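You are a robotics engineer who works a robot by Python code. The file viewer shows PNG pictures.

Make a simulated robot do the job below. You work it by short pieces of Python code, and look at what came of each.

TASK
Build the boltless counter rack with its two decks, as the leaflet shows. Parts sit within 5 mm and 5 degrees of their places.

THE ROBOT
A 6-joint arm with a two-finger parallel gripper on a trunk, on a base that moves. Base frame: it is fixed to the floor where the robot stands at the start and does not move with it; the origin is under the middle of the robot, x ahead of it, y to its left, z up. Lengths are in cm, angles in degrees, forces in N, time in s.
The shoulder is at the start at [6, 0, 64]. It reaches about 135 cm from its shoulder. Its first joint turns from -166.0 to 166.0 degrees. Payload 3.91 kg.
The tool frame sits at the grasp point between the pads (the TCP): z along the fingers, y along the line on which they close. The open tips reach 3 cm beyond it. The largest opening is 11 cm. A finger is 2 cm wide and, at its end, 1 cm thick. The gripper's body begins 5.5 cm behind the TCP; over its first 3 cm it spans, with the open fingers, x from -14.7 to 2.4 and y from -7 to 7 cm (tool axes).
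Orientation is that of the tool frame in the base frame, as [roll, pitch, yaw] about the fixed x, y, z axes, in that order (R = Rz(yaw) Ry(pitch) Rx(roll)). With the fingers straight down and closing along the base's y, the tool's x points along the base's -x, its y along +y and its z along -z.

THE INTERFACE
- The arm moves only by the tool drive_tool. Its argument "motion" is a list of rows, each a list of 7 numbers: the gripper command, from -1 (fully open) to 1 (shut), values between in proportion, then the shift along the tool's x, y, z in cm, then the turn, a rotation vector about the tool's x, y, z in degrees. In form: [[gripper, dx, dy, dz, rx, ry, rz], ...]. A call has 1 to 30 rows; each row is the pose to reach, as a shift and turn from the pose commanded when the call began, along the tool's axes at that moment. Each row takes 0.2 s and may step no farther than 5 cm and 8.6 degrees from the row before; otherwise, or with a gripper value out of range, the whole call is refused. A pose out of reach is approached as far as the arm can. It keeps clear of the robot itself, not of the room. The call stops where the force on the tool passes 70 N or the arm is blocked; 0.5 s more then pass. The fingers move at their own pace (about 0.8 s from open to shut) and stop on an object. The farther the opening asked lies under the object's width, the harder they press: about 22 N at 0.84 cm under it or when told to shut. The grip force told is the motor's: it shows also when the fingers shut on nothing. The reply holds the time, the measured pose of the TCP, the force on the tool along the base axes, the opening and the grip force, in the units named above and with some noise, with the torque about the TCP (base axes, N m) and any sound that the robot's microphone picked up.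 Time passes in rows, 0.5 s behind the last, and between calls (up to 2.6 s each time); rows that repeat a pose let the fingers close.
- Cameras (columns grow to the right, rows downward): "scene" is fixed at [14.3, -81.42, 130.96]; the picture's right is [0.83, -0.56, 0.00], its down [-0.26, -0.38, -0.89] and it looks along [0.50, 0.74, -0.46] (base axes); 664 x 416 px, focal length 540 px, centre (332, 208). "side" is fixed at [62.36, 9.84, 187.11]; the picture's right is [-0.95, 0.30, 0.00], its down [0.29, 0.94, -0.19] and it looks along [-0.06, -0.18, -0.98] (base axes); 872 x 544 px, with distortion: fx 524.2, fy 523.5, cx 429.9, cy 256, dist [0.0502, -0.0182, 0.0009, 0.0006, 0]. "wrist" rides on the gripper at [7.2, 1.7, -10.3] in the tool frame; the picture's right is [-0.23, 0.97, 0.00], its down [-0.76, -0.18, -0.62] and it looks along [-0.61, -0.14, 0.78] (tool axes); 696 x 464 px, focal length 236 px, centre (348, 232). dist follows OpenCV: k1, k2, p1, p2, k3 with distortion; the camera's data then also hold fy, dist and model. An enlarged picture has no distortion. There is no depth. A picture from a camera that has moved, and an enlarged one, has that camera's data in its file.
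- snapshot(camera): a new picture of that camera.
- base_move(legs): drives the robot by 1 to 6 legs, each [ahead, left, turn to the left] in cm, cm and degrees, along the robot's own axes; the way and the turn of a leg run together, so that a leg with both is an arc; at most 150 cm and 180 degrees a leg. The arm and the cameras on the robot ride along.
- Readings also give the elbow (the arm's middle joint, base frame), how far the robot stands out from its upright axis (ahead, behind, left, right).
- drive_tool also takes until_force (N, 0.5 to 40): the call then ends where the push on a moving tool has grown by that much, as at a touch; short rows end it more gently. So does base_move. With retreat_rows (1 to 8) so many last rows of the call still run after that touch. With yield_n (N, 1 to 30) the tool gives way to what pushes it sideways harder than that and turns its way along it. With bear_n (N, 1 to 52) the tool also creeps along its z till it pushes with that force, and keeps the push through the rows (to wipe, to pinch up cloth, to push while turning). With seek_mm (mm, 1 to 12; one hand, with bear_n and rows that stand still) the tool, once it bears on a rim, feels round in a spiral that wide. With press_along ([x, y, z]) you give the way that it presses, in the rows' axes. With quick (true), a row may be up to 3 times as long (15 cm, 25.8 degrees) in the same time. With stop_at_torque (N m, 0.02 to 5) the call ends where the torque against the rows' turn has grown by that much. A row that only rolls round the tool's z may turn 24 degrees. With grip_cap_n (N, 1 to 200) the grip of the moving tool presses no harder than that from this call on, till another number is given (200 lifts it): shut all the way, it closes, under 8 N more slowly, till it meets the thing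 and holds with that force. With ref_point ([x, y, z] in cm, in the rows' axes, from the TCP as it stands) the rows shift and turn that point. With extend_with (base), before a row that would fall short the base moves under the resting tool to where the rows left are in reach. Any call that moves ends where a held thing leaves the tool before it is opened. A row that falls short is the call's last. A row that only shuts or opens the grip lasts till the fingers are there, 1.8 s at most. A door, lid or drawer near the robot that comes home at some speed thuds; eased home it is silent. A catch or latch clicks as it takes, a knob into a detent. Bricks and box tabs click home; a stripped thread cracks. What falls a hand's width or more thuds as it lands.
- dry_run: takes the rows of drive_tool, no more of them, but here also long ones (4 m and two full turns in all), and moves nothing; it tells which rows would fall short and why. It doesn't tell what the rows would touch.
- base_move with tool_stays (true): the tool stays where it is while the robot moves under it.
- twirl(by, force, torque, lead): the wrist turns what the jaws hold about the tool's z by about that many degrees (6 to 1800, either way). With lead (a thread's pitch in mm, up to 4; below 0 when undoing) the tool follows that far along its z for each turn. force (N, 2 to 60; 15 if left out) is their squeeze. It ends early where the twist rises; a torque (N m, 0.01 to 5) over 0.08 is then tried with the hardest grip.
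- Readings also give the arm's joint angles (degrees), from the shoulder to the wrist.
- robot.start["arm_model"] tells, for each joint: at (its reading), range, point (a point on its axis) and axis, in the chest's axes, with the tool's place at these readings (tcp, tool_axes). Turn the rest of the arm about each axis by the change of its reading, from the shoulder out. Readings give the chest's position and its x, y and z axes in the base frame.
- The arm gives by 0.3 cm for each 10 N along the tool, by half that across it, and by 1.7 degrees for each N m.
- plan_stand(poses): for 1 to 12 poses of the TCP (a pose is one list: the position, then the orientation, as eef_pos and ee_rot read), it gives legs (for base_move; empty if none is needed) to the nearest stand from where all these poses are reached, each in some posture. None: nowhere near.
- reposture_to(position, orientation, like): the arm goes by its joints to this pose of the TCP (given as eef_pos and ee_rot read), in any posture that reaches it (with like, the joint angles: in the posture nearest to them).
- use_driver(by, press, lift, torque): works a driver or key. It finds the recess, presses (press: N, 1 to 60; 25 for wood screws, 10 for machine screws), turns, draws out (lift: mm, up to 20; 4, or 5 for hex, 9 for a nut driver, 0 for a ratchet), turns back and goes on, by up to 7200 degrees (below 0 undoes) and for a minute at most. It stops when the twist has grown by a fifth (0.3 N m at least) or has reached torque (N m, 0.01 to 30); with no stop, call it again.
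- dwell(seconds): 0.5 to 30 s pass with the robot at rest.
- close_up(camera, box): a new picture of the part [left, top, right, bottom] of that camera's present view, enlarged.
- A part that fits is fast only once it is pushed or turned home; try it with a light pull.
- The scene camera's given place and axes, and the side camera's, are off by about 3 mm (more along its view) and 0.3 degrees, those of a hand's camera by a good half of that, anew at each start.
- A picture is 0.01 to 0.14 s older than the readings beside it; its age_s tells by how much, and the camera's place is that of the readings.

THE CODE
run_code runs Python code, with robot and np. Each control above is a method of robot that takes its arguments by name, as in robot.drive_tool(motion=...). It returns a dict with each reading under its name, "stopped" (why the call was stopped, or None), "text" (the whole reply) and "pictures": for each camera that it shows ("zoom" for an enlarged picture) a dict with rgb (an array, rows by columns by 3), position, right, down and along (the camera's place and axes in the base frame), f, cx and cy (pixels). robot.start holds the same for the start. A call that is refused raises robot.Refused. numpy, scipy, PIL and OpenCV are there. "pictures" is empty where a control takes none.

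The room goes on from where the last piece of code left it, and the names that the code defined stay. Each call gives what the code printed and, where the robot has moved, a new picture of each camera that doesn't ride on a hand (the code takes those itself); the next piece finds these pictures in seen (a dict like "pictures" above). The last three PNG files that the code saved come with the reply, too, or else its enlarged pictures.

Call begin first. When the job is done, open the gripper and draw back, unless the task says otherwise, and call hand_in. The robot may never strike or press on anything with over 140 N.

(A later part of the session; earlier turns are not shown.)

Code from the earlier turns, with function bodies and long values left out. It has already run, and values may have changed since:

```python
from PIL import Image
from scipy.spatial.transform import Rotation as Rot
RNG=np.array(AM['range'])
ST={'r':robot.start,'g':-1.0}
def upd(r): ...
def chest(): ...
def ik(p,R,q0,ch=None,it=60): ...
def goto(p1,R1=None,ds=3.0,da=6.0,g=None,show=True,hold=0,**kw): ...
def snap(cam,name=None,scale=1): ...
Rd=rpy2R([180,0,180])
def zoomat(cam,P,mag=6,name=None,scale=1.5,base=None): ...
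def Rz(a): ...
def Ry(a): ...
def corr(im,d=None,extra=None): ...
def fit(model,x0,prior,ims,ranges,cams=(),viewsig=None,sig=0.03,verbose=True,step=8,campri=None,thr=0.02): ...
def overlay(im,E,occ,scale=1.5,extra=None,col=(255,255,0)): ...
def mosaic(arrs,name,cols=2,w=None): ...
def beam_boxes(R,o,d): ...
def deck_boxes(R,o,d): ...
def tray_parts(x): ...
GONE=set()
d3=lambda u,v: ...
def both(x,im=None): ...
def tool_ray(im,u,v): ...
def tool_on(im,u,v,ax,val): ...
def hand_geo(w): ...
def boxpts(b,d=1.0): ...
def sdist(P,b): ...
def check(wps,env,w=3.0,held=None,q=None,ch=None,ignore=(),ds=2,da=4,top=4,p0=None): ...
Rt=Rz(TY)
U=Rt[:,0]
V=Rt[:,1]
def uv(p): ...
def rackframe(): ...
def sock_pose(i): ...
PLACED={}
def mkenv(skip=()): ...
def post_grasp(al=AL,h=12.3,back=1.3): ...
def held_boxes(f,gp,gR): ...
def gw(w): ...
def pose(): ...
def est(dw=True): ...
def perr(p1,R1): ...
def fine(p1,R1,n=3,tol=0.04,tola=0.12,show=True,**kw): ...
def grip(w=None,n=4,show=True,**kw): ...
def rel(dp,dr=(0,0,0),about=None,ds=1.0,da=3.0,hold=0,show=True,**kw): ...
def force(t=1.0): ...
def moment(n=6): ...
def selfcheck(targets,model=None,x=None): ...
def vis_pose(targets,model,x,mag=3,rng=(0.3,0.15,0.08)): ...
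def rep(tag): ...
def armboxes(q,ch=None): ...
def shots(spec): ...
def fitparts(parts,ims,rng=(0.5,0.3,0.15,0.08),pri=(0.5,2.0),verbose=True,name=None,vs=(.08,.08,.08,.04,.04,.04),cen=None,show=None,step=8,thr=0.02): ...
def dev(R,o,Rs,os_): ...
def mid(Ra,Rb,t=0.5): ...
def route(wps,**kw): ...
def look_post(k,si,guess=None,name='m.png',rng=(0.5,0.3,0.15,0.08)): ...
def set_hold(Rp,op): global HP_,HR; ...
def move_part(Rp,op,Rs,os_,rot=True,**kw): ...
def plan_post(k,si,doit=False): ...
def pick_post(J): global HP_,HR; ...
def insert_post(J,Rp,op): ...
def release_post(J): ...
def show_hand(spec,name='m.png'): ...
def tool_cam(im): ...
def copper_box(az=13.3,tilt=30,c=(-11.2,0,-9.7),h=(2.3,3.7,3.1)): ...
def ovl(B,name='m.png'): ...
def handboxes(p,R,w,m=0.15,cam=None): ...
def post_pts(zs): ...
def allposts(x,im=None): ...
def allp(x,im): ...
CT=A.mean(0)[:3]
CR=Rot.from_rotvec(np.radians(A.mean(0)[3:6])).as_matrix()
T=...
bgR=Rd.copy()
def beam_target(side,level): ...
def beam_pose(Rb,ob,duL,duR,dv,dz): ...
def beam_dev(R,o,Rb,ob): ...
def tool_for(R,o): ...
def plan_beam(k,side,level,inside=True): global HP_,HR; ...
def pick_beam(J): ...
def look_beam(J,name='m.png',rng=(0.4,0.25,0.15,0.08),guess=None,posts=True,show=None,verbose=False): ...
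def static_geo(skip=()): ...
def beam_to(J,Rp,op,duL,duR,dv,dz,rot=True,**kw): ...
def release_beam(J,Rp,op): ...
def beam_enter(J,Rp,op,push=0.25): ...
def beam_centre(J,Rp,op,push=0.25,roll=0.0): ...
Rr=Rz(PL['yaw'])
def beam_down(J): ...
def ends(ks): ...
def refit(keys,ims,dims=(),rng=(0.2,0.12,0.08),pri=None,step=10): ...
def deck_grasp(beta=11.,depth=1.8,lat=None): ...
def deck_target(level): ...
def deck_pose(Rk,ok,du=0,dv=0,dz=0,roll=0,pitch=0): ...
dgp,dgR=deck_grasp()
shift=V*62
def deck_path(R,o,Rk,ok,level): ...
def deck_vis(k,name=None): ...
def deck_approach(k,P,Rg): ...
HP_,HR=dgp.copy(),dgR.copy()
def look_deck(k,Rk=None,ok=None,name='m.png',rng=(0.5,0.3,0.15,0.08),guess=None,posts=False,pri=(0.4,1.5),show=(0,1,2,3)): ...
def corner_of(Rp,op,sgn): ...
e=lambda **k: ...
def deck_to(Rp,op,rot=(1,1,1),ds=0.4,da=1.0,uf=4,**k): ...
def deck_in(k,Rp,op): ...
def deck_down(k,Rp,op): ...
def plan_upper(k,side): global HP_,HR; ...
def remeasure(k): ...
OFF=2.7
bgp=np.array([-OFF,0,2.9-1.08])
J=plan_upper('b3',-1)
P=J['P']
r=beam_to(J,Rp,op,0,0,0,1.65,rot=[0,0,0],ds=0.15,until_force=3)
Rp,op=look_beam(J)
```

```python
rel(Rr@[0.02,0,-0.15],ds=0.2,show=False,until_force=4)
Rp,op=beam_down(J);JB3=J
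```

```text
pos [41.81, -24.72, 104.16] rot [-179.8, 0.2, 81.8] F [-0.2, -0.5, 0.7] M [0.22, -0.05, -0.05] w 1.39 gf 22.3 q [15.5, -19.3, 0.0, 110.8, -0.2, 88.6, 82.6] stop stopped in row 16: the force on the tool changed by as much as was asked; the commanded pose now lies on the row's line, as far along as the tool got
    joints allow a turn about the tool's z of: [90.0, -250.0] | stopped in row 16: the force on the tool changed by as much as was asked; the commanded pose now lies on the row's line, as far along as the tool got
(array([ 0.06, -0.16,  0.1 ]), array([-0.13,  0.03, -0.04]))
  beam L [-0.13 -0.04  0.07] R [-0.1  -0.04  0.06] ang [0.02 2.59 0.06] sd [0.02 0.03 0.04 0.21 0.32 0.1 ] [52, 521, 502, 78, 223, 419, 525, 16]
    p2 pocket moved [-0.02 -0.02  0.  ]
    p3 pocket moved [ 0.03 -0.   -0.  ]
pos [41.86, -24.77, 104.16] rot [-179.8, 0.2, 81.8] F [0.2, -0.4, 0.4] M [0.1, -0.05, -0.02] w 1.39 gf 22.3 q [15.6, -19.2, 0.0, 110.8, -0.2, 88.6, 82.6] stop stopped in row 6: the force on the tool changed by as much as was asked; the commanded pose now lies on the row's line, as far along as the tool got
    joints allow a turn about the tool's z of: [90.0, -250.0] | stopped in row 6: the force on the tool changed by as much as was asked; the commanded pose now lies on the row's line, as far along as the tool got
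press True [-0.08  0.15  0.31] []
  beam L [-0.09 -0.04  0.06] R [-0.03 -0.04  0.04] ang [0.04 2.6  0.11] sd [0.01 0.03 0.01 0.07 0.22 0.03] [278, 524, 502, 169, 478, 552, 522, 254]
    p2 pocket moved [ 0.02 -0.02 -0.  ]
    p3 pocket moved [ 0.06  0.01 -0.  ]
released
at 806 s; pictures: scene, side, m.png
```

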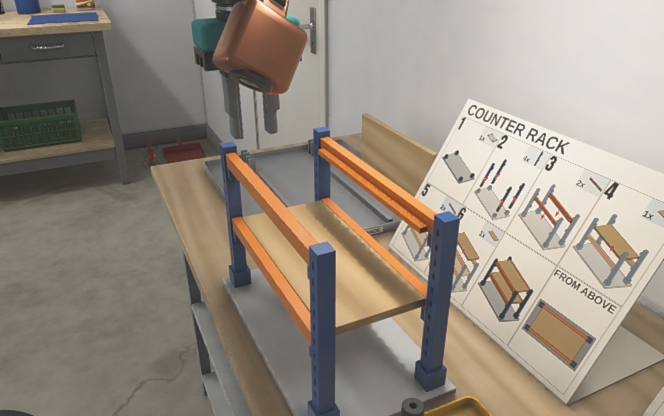

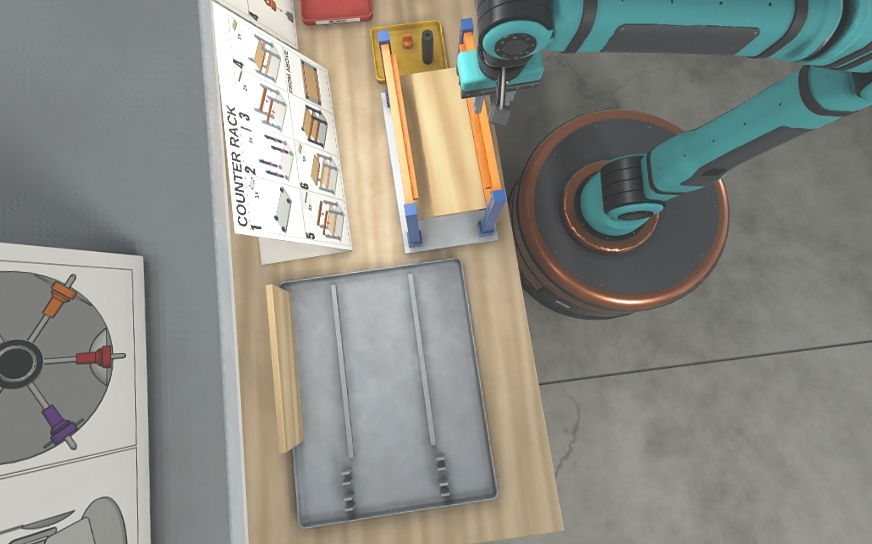

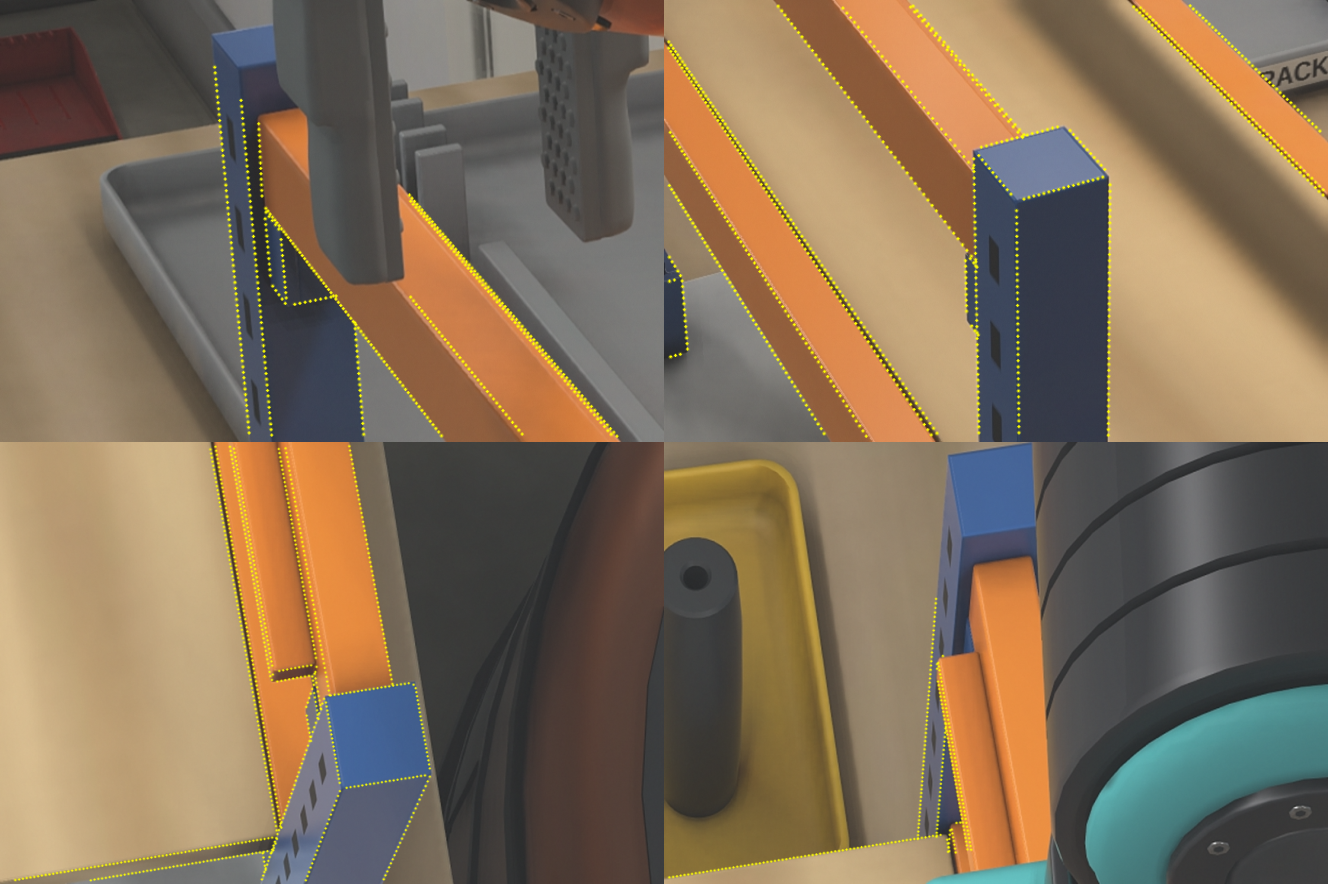

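```python
import inspect
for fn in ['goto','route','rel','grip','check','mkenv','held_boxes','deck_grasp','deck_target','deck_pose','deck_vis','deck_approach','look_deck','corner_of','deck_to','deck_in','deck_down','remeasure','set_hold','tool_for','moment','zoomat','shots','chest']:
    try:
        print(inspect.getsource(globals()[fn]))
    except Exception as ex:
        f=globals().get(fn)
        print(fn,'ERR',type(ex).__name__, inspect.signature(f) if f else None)
print(dgp,dgR)
print(deck_boxes)
R,o,f=tray_parts(T)['d1']; print(R,o,uv(o),Rt.T@R)
print(GONE,PLACED.keys())
```

```text
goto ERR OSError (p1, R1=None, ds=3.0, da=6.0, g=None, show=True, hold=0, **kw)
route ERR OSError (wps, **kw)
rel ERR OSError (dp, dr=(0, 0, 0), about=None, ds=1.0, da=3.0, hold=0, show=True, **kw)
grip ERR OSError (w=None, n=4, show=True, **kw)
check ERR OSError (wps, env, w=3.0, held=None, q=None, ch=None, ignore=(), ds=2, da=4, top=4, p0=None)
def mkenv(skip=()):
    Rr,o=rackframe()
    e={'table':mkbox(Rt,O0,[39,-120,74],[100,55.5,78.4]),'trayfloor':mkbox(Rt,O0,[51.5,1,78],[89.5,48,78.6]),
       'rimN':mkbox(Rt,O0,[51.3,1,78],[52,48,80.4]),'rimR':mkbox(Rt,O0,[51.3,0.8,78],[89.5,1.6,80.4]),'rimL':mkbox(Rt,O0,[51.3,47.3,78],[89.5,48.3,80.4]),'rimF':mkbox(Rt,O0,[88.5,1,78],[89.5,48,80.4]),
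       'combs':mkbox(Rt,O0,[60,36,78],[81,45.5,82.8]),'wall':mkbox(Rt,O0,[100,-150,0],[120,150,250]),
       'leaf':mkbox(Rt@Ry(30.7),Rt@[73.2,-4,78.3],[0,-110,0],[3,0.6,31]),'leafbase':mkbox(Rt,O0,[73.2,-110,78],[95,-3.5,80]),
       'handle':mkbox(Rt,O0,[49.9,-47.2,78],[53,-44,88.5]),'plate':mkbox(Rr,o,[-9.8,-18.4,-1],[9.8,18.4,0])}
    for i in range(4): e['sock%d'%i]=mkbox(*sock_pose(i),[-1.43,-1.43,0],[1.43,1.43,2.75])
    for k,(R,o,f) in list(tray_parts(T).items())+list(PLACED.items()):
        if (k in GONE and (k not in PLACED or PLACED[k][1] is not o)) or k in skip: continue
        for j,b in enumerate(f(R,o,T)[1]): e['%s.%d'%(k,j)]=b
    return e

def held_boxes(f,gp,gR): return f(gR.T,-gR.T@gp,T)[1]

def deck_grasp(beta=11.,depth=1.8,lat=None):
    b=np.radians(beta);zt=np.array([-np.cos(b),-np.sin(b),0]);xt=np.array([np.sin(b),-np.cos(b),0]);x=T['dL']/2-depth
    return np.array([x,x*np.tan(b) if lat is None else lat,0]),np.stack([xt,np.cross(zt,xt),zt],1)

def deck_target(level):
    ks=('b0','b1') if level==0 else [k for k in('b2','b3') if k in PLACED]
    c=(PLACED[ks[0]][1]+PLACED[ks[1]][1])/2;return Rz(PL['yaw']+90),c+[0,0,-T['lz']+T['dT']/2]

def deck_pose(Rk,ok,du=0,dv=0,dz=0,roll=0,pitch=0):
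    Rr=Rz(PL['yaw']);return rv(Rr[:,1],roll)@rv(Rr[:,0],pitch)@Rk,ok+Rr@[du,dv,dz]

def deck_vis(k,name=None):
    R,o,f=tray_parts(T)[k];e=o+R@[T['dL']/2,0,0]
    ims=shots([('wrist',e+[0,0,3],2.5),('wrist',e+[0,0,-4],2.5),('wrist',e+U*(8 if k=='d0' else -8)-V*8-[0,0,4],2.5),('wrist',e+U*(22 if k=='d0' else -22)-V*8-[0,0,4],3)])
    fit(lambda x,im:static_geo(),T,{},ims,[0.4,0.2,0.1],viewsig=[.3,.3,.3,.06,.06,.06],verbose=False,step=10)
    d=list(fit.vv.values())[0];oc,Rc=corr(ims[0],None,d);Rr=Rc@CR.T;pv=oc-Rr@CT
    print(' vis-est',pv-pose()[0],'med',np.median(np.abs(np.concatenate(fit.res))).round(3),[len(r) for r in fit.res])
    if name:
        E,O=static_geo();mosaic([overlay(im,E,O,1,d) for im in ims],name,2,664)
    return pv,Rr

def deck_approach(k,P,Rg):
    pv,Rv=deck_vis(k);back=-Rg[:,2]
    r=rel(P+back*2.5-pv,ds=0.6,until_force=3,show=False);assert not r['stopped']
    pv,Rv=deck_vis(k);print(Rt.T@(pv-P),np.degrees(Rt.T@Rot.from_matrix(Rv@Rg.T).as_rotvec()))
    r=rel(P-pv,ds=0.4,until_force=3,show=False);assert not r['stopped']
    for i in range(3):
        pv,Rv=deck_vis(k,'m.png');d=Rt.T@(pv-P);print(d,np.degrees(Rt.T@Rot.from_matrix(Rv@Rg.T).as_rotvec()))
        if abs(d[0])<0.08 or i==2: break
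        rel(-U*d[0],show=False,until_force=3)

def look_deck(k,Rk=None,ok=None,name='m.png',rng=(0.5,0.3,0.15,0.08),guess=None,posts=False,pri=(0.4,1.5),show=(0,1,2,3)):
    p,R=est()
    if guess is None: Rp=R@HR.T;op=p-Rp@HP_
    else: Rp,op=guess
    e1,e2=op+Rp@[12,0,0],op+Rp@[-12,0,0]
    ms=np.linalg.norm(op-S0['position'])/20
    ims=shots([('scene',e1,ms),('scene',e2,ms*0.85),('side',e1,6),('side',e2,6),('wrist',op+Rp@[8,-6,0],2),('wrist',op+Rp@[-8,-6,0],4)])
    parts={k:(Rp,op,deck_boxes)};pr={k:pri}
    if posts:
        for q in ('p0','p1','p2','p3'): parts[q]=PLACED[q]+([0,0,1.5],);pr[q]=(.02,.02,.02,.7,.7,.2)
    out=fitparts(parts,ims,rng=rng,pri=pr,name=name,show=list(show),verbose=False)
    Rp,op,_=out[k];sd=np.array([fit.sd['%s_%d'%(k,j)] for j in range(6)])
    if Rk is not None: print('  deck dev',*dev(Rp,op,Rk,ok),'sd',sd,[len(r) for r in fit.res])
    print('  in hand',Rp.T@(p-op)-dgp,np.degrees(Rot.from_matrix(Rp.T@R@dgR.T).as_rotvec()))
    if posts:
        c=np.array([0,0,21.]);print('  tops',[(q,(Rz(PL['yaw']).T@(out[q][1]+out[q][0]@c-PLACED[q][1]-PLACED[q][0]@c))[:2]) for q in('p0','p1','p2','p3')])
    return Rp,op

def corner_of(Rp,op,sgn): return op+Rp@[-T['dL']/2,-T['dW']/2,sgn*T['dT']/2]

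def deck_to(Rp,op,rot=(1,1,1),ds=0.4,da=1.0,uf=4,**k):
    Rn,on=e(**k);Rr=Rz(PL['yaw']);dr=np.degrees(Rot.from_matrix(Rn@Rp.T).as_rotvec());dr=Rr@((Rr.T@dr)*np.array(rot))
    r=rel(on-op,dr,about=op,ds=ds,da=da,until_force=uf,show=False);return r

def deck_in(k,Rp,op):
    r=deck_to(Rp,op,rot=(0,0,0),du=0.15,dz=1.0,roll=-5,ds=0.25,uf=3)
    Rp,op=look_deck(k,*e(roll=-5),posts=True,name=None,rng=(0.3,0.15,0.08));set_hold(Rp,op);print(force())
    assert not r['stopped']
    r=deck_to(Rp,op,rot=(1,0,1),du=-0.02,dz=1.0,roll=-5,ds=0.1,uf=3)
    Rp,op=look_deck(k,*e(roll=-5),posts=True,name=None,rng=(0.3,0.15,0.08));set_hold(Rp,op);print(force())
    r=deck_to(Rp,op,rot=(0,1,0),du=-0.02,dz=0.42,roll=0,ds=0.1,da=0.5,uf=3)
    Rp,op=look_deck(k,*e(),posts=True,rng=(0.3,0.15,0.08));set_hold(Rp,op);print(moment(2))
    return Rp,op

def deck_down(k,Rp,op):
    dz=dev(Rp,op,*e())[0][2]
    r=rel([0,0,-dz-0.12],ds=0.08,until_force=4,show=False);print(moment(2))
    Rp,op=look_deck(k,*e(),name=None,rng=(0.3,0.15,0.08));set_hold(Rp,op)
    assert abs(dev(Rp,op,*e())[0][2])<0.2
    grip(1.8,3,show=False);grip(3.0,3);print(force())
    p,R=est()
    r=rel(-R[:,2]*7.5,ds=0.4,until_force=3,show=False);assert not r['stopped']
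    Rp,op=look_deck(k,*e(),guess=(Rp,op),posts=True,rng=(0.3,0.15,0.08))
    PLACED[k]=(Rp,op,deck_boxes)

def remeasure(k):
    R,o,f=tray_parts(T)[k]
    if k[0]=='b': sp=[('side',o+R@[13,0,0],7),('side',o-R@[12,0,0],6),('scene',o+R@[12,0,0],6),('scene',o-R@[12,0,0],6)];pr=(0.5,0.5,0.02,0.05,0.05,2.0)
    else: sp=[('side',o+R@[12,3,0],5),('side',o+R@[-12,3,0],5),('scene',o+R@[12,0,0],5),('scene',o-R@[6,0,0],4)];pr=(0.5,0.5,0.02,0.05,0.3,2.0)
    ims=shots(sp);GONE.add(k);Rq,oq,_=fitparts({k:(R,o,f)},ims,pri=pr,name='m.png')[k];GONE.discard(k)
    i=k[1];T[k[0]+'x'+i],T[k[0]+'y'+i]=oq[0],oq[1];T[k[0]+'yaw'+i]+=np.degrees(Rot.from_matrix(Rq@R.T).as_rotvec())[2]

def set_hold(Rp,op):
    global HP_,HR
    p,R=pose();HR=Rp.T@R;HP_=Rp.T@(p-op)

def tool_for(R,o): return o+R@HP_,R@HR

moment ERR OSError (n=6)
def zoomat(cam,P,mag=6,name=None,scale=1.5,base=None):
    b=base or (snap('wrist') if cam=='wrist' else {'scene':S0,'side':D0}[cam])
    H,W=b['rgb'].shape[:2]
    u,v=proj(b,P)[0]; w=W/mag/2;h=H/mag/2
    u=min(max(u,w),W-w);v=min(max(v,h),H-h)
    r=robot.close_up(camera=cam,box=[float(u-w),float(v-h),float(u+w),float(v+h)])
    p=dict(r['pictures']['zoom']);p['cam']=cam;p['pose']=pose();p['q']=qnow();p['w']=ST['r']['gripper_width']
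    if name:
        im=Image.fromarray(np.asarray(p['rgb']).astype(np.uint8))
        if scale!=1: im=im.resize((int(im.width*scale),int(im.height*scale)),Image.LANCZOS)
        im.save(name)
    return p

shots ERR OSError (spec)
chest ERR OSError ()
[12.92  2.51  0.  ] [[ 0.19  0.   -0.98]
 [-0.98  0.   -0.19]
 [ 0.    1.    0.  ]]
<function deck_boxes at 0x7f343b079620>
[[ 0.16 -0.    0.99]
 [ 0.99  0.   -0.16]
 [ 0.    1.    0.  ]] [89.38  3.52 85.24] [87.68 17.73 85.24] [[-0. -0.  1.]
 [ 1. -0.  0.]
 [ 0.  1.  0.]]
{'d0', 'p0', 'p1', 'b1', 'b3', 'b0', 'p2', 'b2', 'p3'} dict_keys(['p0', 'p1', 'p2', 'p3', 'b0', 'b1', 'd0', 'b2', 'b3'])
at 806 s; pictures: none, as the robot has not moved
```

```python
a=snap('scene'); Image.fromarray(np.asarray(a['rgb']).astype(np.uint8)).resize((1328,832),Image.LANCZOS).save('a.png')
b=snap('side'); Image.fromarray(np.asarray(b['rgb']).astype(np.uint8)).resize((1308,816),Image.LANCZOS).save('b.png')
R,o,f=tray_parts(T)['d1']
zoomat('side',Rt@[72,22,80],4,'c.png')
print({k:round(v,3) for k,v in T.items() if k[0]=='d'})
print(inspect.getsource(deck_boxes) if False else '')
print(deck_boxes(np.eye(3),np.zeros(3),T)[1])
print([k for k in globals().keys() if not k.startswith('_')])
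```

```text
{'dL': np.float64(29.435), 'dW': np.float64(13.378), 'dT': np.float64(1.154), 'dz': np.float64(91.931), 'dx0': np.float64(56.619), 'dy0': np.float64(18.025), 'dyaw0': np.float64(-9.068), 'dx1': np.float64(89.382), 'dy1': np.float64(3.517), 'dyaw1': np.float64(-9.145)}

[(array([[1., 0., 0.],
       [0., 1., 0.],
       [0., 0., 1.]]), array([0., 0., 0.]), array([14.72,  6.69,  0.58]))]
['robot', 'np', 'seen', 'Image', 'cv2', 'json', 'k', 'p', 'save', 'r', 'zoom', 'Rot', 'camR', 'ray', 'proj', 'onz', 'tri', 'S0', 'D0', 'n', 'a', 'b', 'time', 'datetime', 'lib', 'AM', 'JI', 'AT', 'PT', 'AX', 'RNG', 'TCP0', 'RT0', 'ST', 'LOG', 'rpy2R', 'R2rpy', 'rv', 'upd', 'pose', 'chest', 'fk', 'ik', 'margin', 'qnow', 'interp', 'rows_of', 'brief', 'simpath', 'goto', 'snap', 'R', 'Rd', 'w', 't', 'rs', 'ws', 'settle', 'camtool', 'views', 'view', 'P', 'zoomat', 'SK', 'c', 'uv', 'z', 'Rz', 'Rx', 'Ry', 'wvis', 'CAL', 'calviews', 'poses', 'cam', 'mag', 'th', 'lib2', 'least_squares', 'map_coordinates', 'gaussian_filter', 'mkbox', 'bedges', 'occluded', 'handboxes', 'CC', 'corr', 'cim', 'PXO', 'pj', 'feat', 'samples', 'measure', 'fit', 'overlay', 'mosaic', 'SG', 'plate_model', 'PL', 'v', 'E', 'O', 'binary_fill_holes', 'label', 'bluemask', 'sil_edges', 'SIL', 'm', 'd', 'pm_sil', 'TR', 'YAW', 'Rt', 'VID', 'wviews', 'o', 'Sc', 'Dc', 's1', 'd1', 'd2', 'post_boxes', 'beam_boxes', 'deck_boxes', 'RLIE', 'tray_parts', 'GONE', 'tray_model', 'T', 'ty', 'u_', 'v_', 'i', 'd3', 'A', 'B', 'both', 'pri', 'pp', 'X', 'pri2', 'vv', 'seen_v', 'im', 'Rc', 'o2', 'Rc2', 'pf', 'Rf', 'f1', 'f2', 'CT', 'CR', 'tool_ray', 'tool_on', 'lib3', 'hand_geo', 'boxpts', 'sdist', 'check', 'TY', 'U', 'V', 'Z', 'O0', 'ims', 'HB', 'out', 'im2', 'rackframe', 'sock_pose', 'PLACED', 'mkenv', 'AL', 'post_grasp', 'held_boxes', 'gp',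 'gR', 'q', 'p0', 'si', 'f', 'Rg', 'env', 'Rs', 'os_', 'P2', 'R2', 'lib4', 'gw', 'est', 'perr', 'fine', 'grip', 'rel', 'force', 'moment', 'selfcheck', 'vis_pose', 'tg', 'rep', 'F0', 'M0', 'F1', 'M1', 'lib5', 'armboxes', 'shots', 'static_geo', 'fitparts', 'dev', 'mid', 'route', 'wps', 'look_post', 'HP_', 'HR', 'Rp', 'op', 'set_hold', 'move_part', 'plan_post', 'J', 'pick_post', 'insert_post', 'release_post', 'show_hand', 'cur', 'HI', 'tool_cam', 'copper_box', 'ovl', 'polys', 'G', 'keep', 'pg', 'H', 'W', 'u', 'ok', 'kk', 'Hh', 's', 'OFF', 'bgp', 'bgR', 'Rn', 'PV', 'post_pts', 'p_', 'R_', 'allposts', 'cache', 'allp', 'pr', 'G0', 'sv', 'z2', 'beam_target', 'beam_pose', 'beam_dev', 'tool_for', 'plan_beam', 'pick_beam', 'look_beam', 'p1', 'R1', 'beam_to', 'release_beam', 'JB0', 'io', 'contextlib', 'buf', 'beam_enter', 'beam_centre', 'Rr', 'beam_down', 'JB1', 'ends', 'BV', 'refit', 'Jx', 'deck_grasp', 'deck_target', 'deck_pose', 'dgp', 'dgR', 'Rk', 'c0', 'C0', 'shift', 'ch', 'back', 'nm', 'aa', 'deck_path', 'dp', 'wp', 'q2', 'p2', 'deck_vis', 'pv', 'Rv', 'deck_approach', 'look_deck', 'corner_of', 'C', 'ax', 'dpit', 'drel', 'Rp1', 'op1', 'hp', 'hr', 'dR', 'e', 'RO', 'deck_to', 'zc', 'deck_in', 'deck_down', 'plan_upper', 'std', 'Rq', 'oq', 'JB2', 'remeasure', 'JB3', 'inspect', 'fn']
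at 806 s; pictures: a.png, b.png, c.png
```

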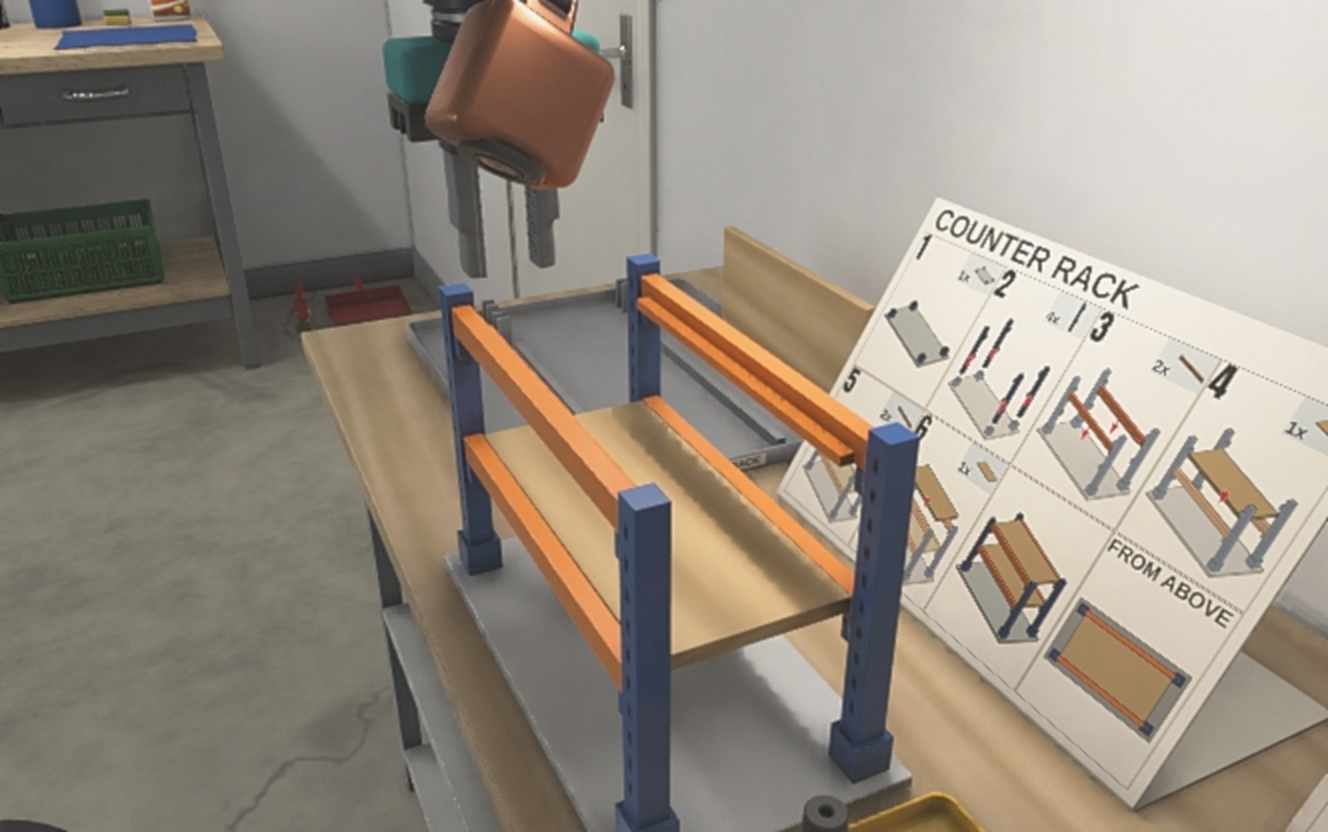

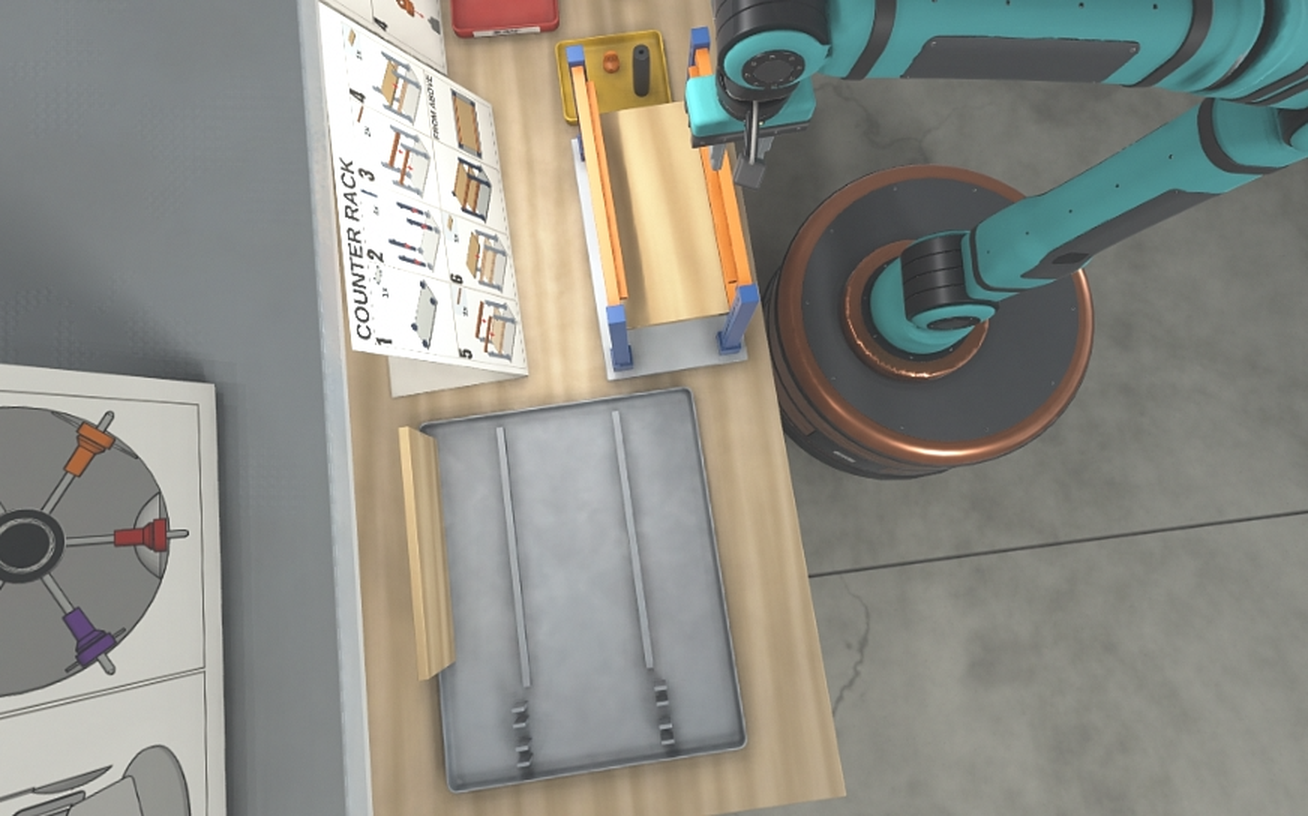

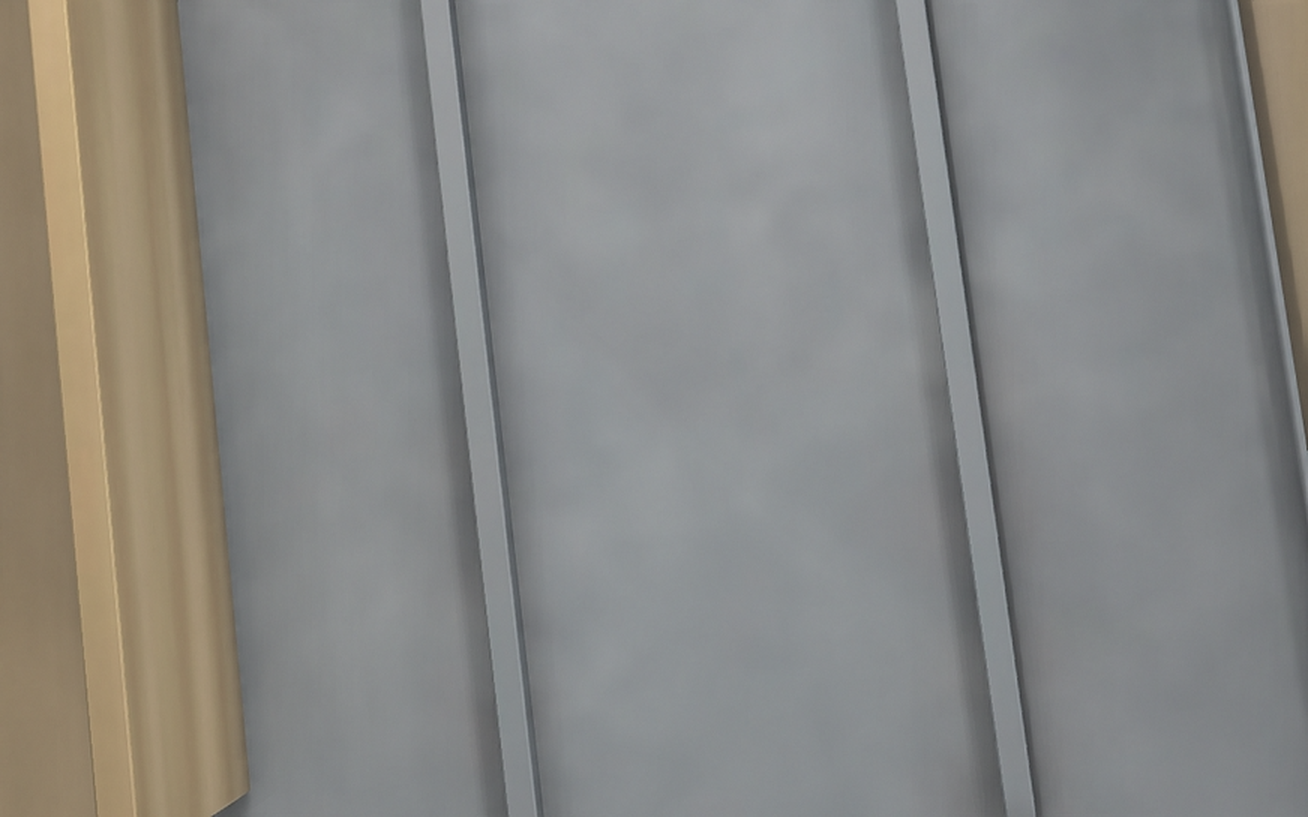

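```python
remeasure('d1')
k='d1';R,o,f=tray_parts(T)[k];print(uv(o),T['dyaw1'])
Rtop=Rz(T['dyaw1'])@Rz(-90)@Rd
Ptop=o+[0,0,T['dW']/2-1.8]
print(Ptop,uv(Ptop),Rtop)
p,Rn=pose()
wps=[(np.array([50,-10,118.]),Rtop),(Ptop+[0,0,24]-U*12+V*3,Rtop),(Ptop+[0,0,8],Rtop),(Ptop,Rtop)]
x=check(wps,mkenv(skip=('d1',)),w=4.0)
print(x)
print(RNG)
```

```text
fit med 0.015 [140, 147, 450, 411]
    d1 shift [ 0.   -0.01 -0.01 -0.01 -0.04 -0.01] sd [0.01 0.02 0.01 0.04 0.05 0.04]
[87.68 17.73 85.24] -9.158642124942656
[89.38  3.51 90.13] [87.68 17.73 90.13] [[ 0.16  0.99  0.  ]
 [ 0.99 -0.16 -0.  ]
 [ 0.    0.   -1.  ]]
  [ 50. -10. 118.] q [ -5 -10  89   0 101 104] mg 14 st 2.9 [(7.19, 'b3.0', 'tip-1'), (8.53, 'b3.1', 'tip1'), (9.31, 'p2.0', 'tip-1'), (11.66, 'b3.2', 'tip-1')]
  [ 78.    8.4 114.1] q [-17  21  56   0 103 116] mg 12 st 3.0 [(10.74, 'p2.0', 'arm21'), (11.54, 'b3.0', 'arm21'), (11.91, 'p0.0', 'tip1'), (12.26, 'p2.1', 'arm20')]
  [89.4  3.5 98.1] q [-12  29  60   0  91 111] mg 13 st 1.3 [(2.75, 'p2.0', 'arm22'), (3.86, 'b3.0', 'arm22'), (4.79, 'p2.1', 'arm21'), (4.97, 'b3.2', 'arm21')]
  [89.4  3.5 90.1] q [-12  29  69   0  82 111] mg 27 st 2.4 [(2.92, 'p2.0', 'arm22'), (4.01, 'b3.0', 'arm22'), (4.94, 'p2.1', 'arm21'), (5.11, 'b3.2', 'arm21')]
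(array([-11.69,  29.11,   0.  ,  68.83,  -0.06,  82.11, 110.76]), (array([89.38,  3.51, 90.13]), array([[ 0.16,  0.99,  0.  ],
       [ 0.99, -0.16, -0.  ],
       [ 0.  ,  0.  , -1.  ]])))
[[-164.  164.]
 [ -84.  118.]
 [   0.    0.]
 [   2.  147.]
 [-164.  164.]
 [-115.  115.]
 [-172.  172.]]
at 807 s; pictures: scene, side, m.png
```

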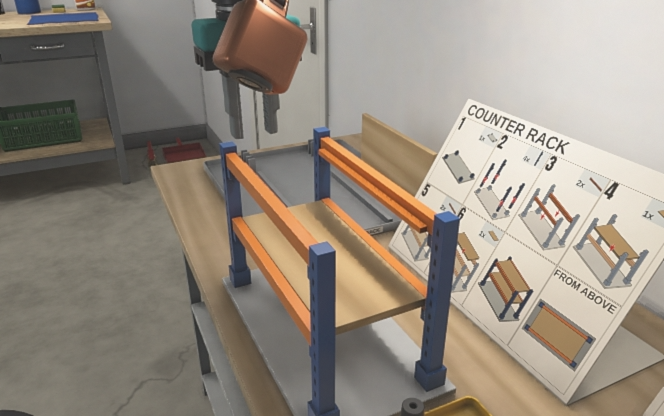

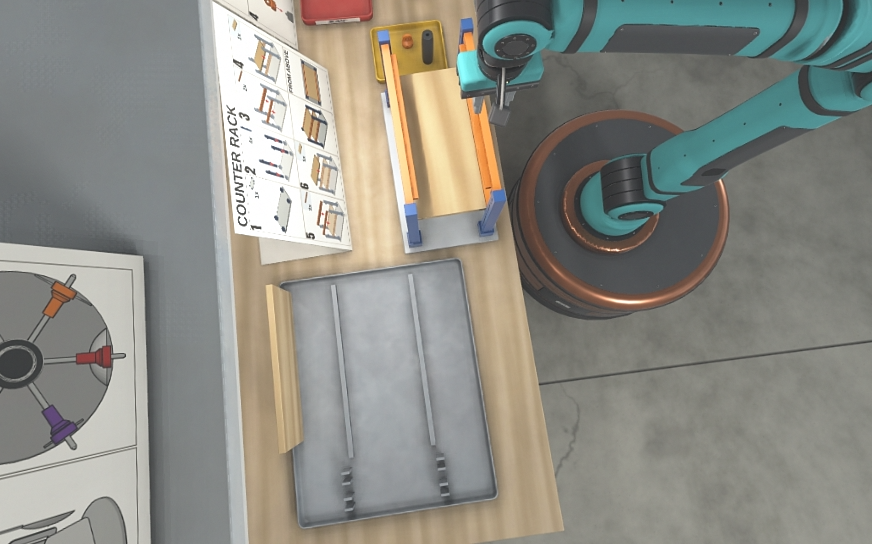

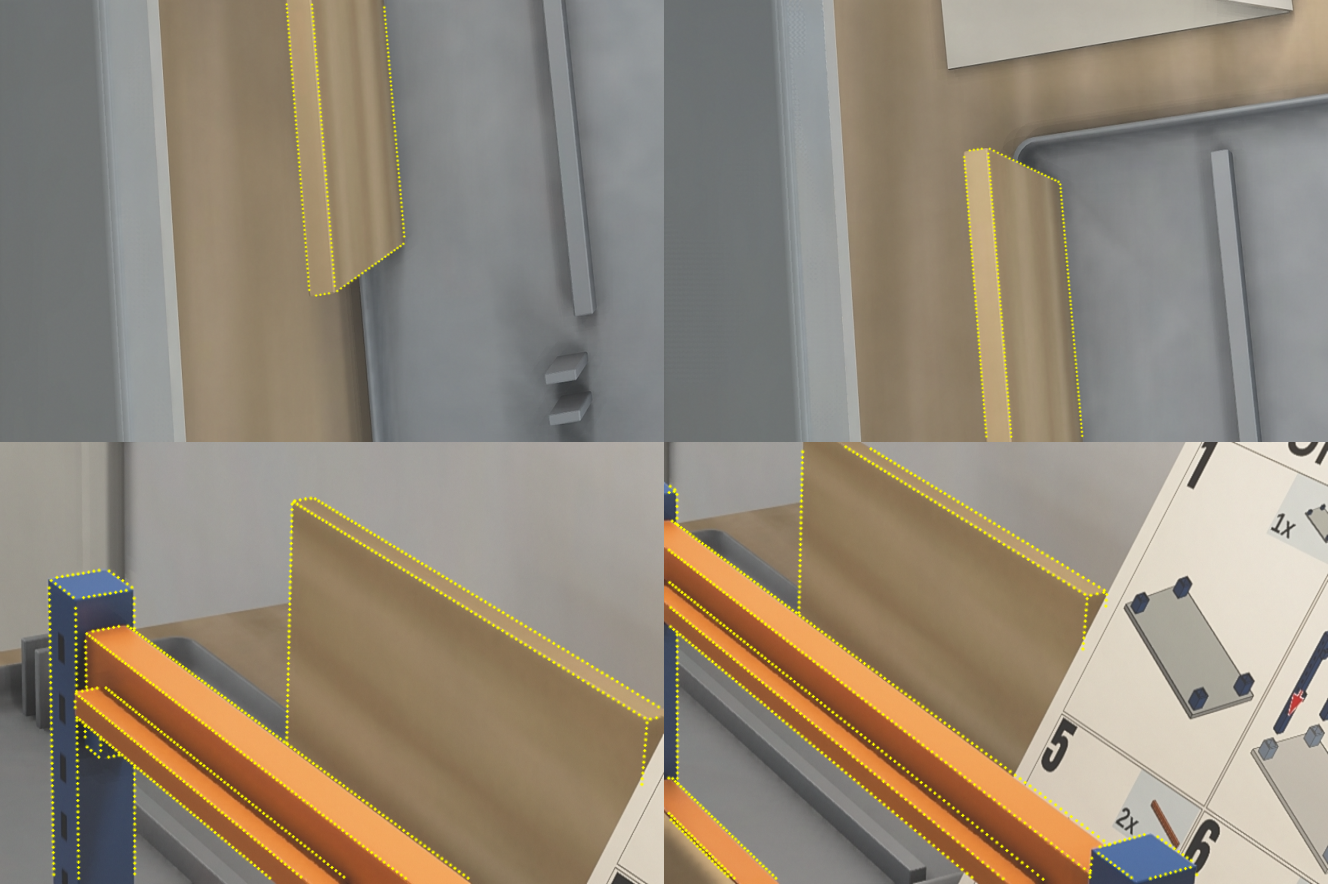

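```python
wps=[(np.array([43,-22,116.]),Rtop),(np.array([54,0,117.]),Rtop),(np.array([58,12,114.]),Rtop)]
x=check(wps,mkenv(),w=4.0)
ST['g']=gw(4)
route(wps)
print(shift, chest())
```

```text
[ 43. -22. 116.] q [ 11 -17  96   0 100  88] mg 15 st 1.9 [(7.95, 'b3.0', 'tip-1'), (9.21, 'b3.1', 'tip1'), (12.44, 'p2.0', 'tip-1'), (13.56, 'p2.1', 'tip-1')]
  [ 54.   0. 117.] q [-16  -5  85   0 100 115] mg 15 st 2.6 [(10.1, 'p2.0', 'tip-1'), (10.73, 'b3.0', 'tip-1'), (11.95, 'p0.0', 'tip1'), (12.09, 'b3.1', 'tip-1')]
  [ 58.  12. 114.] q [-26   2  81   0  97 125] mg 15 st 1.6 [(16.56, 'p0.0', 'tip1'), (17.12, 'p2.0', 'tip-1'), (18.86, 'b2.0', 'tip1'), (18.95, 'b3.0', 'copper')]
pos [57.97, 12.1, 114.33] rot [180.0, -0.1, 80.7] F [-0.1, -0.9, 0.9] M [-0.03, -0.03, 0.04] w 4.07 gf 0.0 q [-25.7, 1.6, 0.0, 80.8, -0.1, 97.4, 124.8] stop None
    joints allow a turn about the tool's z of: [40.0, -290.0]
[ 9.89 61.21  0.  ] (array([  3.82, -14.01,  63.86]), array([[ 1.,  0.,  0.],
       [-0.,  1.,  0.],
       [-0., -0.,  1.]]))
at 812 s; pictures: scene, side
```

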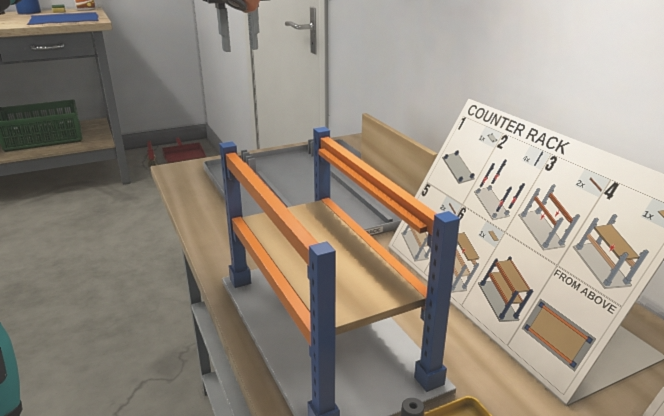

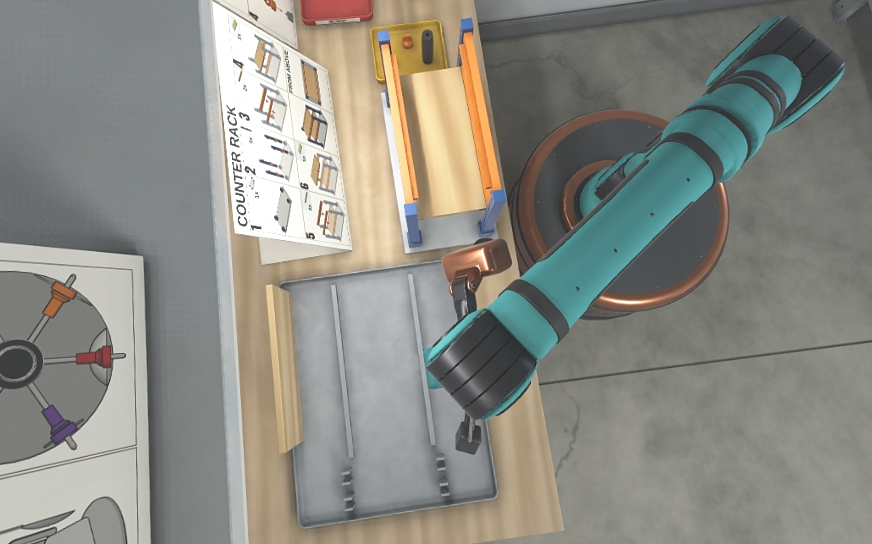

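```python
r=robot.base_move(legs=[[float(shift[0]),float(shift[1]),0]]);upd(r);print(r['stopped'],r['text'][:600])
print(chest(),pose()[0])
Pnew=Rt@np.array([55.0,27.0,Ptop[2]])
wps=[(Rt@np.array([78,40,112.]),Rtop),(Ptop+[0,0,12],Rtop),(Ptop,Rtop),(Ptop+[0,0,6],Rtop),(Pnew+[0,0,6],Rtop),(Pnew,Rtop)]
x=check(wps,mkenv(skip=('d1',)),w=4.0)
print(uv(np.array([T['dx0'],T['dy0'],0])))
```

```text
None clock: 815.8
eef_pos: [68.64, 71.75, 114.25]
ee_rot: [179.8, -0.1, 80.3]
ft_force: [-0.3, -0.7, 0.8]
moment: [0.01, 0.03, -0.01]
gripper_width: 4.07
grip_force: 0.1
joint angles: [-25.7, 1.6, 0.0, 80.8, 0.1, 97.3, 124.8]
elbow: [19.6, 48.85, 123.29]
robot x, y, heading: [8.15, 46.46, -0.4]
stands out: [66.3, 30.5, 35.8, 30.5]
chest position: [14.11, 46.37, 64.1]
chest axes: [[0.9999, -0.0111, -0.0029], [0.0111, 0.9999, -0.001], [0.0029, 0.001, 1.0]]
(array([14.11, 46.37, 64.1 ]), array([[ 1.  ,  0.01,  0.  ],
       [-0.01,  1.  ,  0.  ],
       [-0.  , -0.  ,  1.  ]])) [ 68.64  71.75 114.25]
  [ 83.4  27.  112. ] q [15 14 69  0 98 84] mg 17 st 2.0 [(16.22, 'wall', 'arm51'), (17.66, 'table', 'arm10'), (26.3, 'combs', 'tip-1'), (28.72, 'rimN', 'arm12')]
  [ 89.4   3.5 102.1] q [29 29 57  0 94 70] mg 18 st 1.4 [(5.95, 'wall', 'arm51'), (6.6, 'leaf', 'copper'), (11.39, 'table', 'arm12'), (18.83, 'rimF', 'tip1')]
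  [89.4  3.5 90.1] q [29 28 71  0 81 70] mg 23 st 2.7 [(5.95, 'wall', 'arm51'), (6.22, 'leaf', 'copper'), (6.83, 'rimF', 'tip1'), (8.63, 'trayfloor', 'tip-1')]
  [89.4  3.5 96.1] q [29 28 65  0 88 70] mg 27 st 2.2 [(5.95, 'wall', 'arm51'), (6.22, 'leaf', 'copper'), (8.83, 'rimF', 'tip1'), (10.63, 'trayfloor', 'tip-1')]
  [58.6 17.9 96.1] q [ 32  -6 108   0  78  67] mg 29 st 3.6 [(6.77, 'leaf', 'copper'), (7.86, 'wall', 'arm51'), (11.25, 'p0.0', 'copper'), (12.83, 'rimF', 'tip1')]
  [58.6 17.9 90.1] q [ 32  -5 113   0  71  67] mg 34 st 2.1 [(6.83, 'rimN', 'tip-1'), (8.63, 'trayfloor', 'tip-1'), (8.83, 'table', 'tip-1'), (9.36, 'combs', 'tip1')]
[53.02 26.83  0.  ]
at 816 s; pictures: scene, side
```

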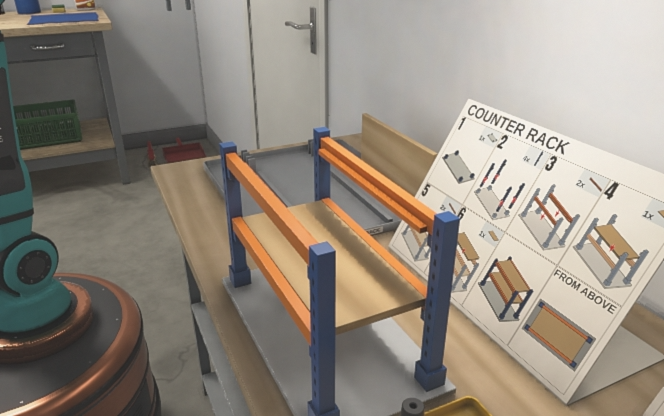

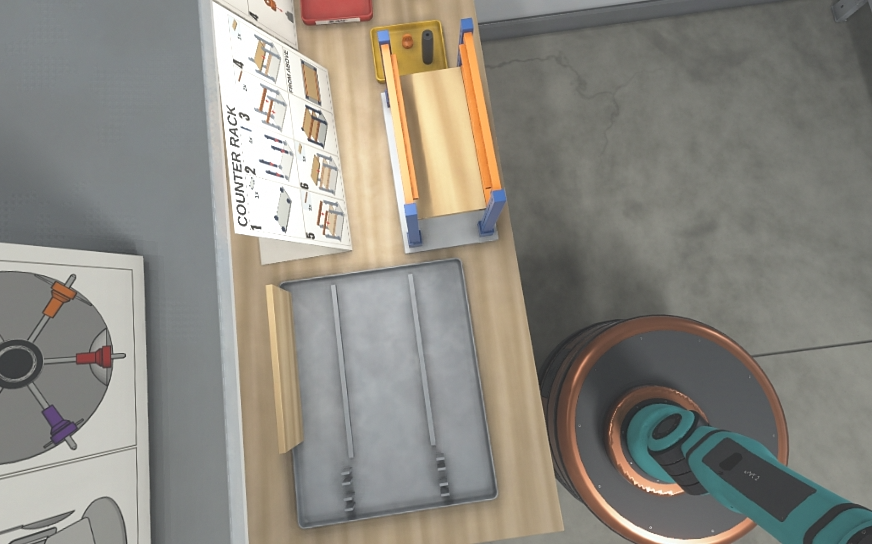

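```python
route([(Rt@np.array([78,40,112.]),Rtop),(Ptop+[0,0,12]-U*2,Rtop)])
r=goto(Ptop+[0,0,7.5],Rtop,ds=0.8,da=2,until_force=4)
def top_vis(k,name=None):
    R,o,f=tray_parts(T)[k];t=o+[0,0,T['dW']/2]
    ims=shots([('wrist',t+R@[3,0,0],2.5),('wrist',t+R@[-8,0,0],3),('wrist',t+R@[9,0,0],2.5),('wrist',Rt@[56,-20,95],3)])
    fit(lambda x,im:static_geo(),T,{},ims,[0.5,0.3,0.15,0.1],viewsig=[.3,.3,.3,.06,.06,.06],verbose=False,step=10)
    d=list(fit.vv.values())[0];oc,Rc=corr(ims[0],None,d);Rr=Rc@CR.T;pv=oc-Rr@CT
    print(' vis-est',Rt.T@(pv-pose()[0]),'med',np.median(np.abs(np.concatenate(fit.res))).round(3),[len(r) for r in fit.res])
    if name:
        E,O=static_geo();mosaic([overlay(im,E,O,1,d) for im in ims],name,2,664)
    return pv,Rr
pv,Rv=top_vis('d1','m.png');print(Rt.T@(pv-Ptop),np.degrees(Rt.T@Rot.from_matrix(Rv@Rtop.T).as_rotvec()))
```

```text
pos [87.21, 3.74, 102.07] rot [-180.0, -0.1, 80.9] F [0.2, 0.6, 0.7] M [0.0, -0.01, 0.04] w 4.07 gf 0.1 q [29.6, 25.6, 0.0, 61.1, 0.1, 93.0, 69.0] stop None
    joints allow a turn about the tool's z of: [100.0, -240.0]
pos [89.24, 3.48, 97.75] rot [-180.0, 0.0, 80.9] F [0.6, -0.5, -0.5] M [0.0, -0.02, 0.01] w 4.07 gf 0.0 q [29.0, 27.3, 0.0, 63.1, 0.0, 89.3, 69.6] stop None
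    joints allow a turn about the tool's z of: [100.0, -240.0]
 vis-est [-0.15 -0.02 -0.48] med 0.004 [164, 117, 133, 0]
[-0.09 -0.03  7.1 ] [ 0.13 -0.03 -0.02]
at 826 s; pictures: scene, side, m.png
```

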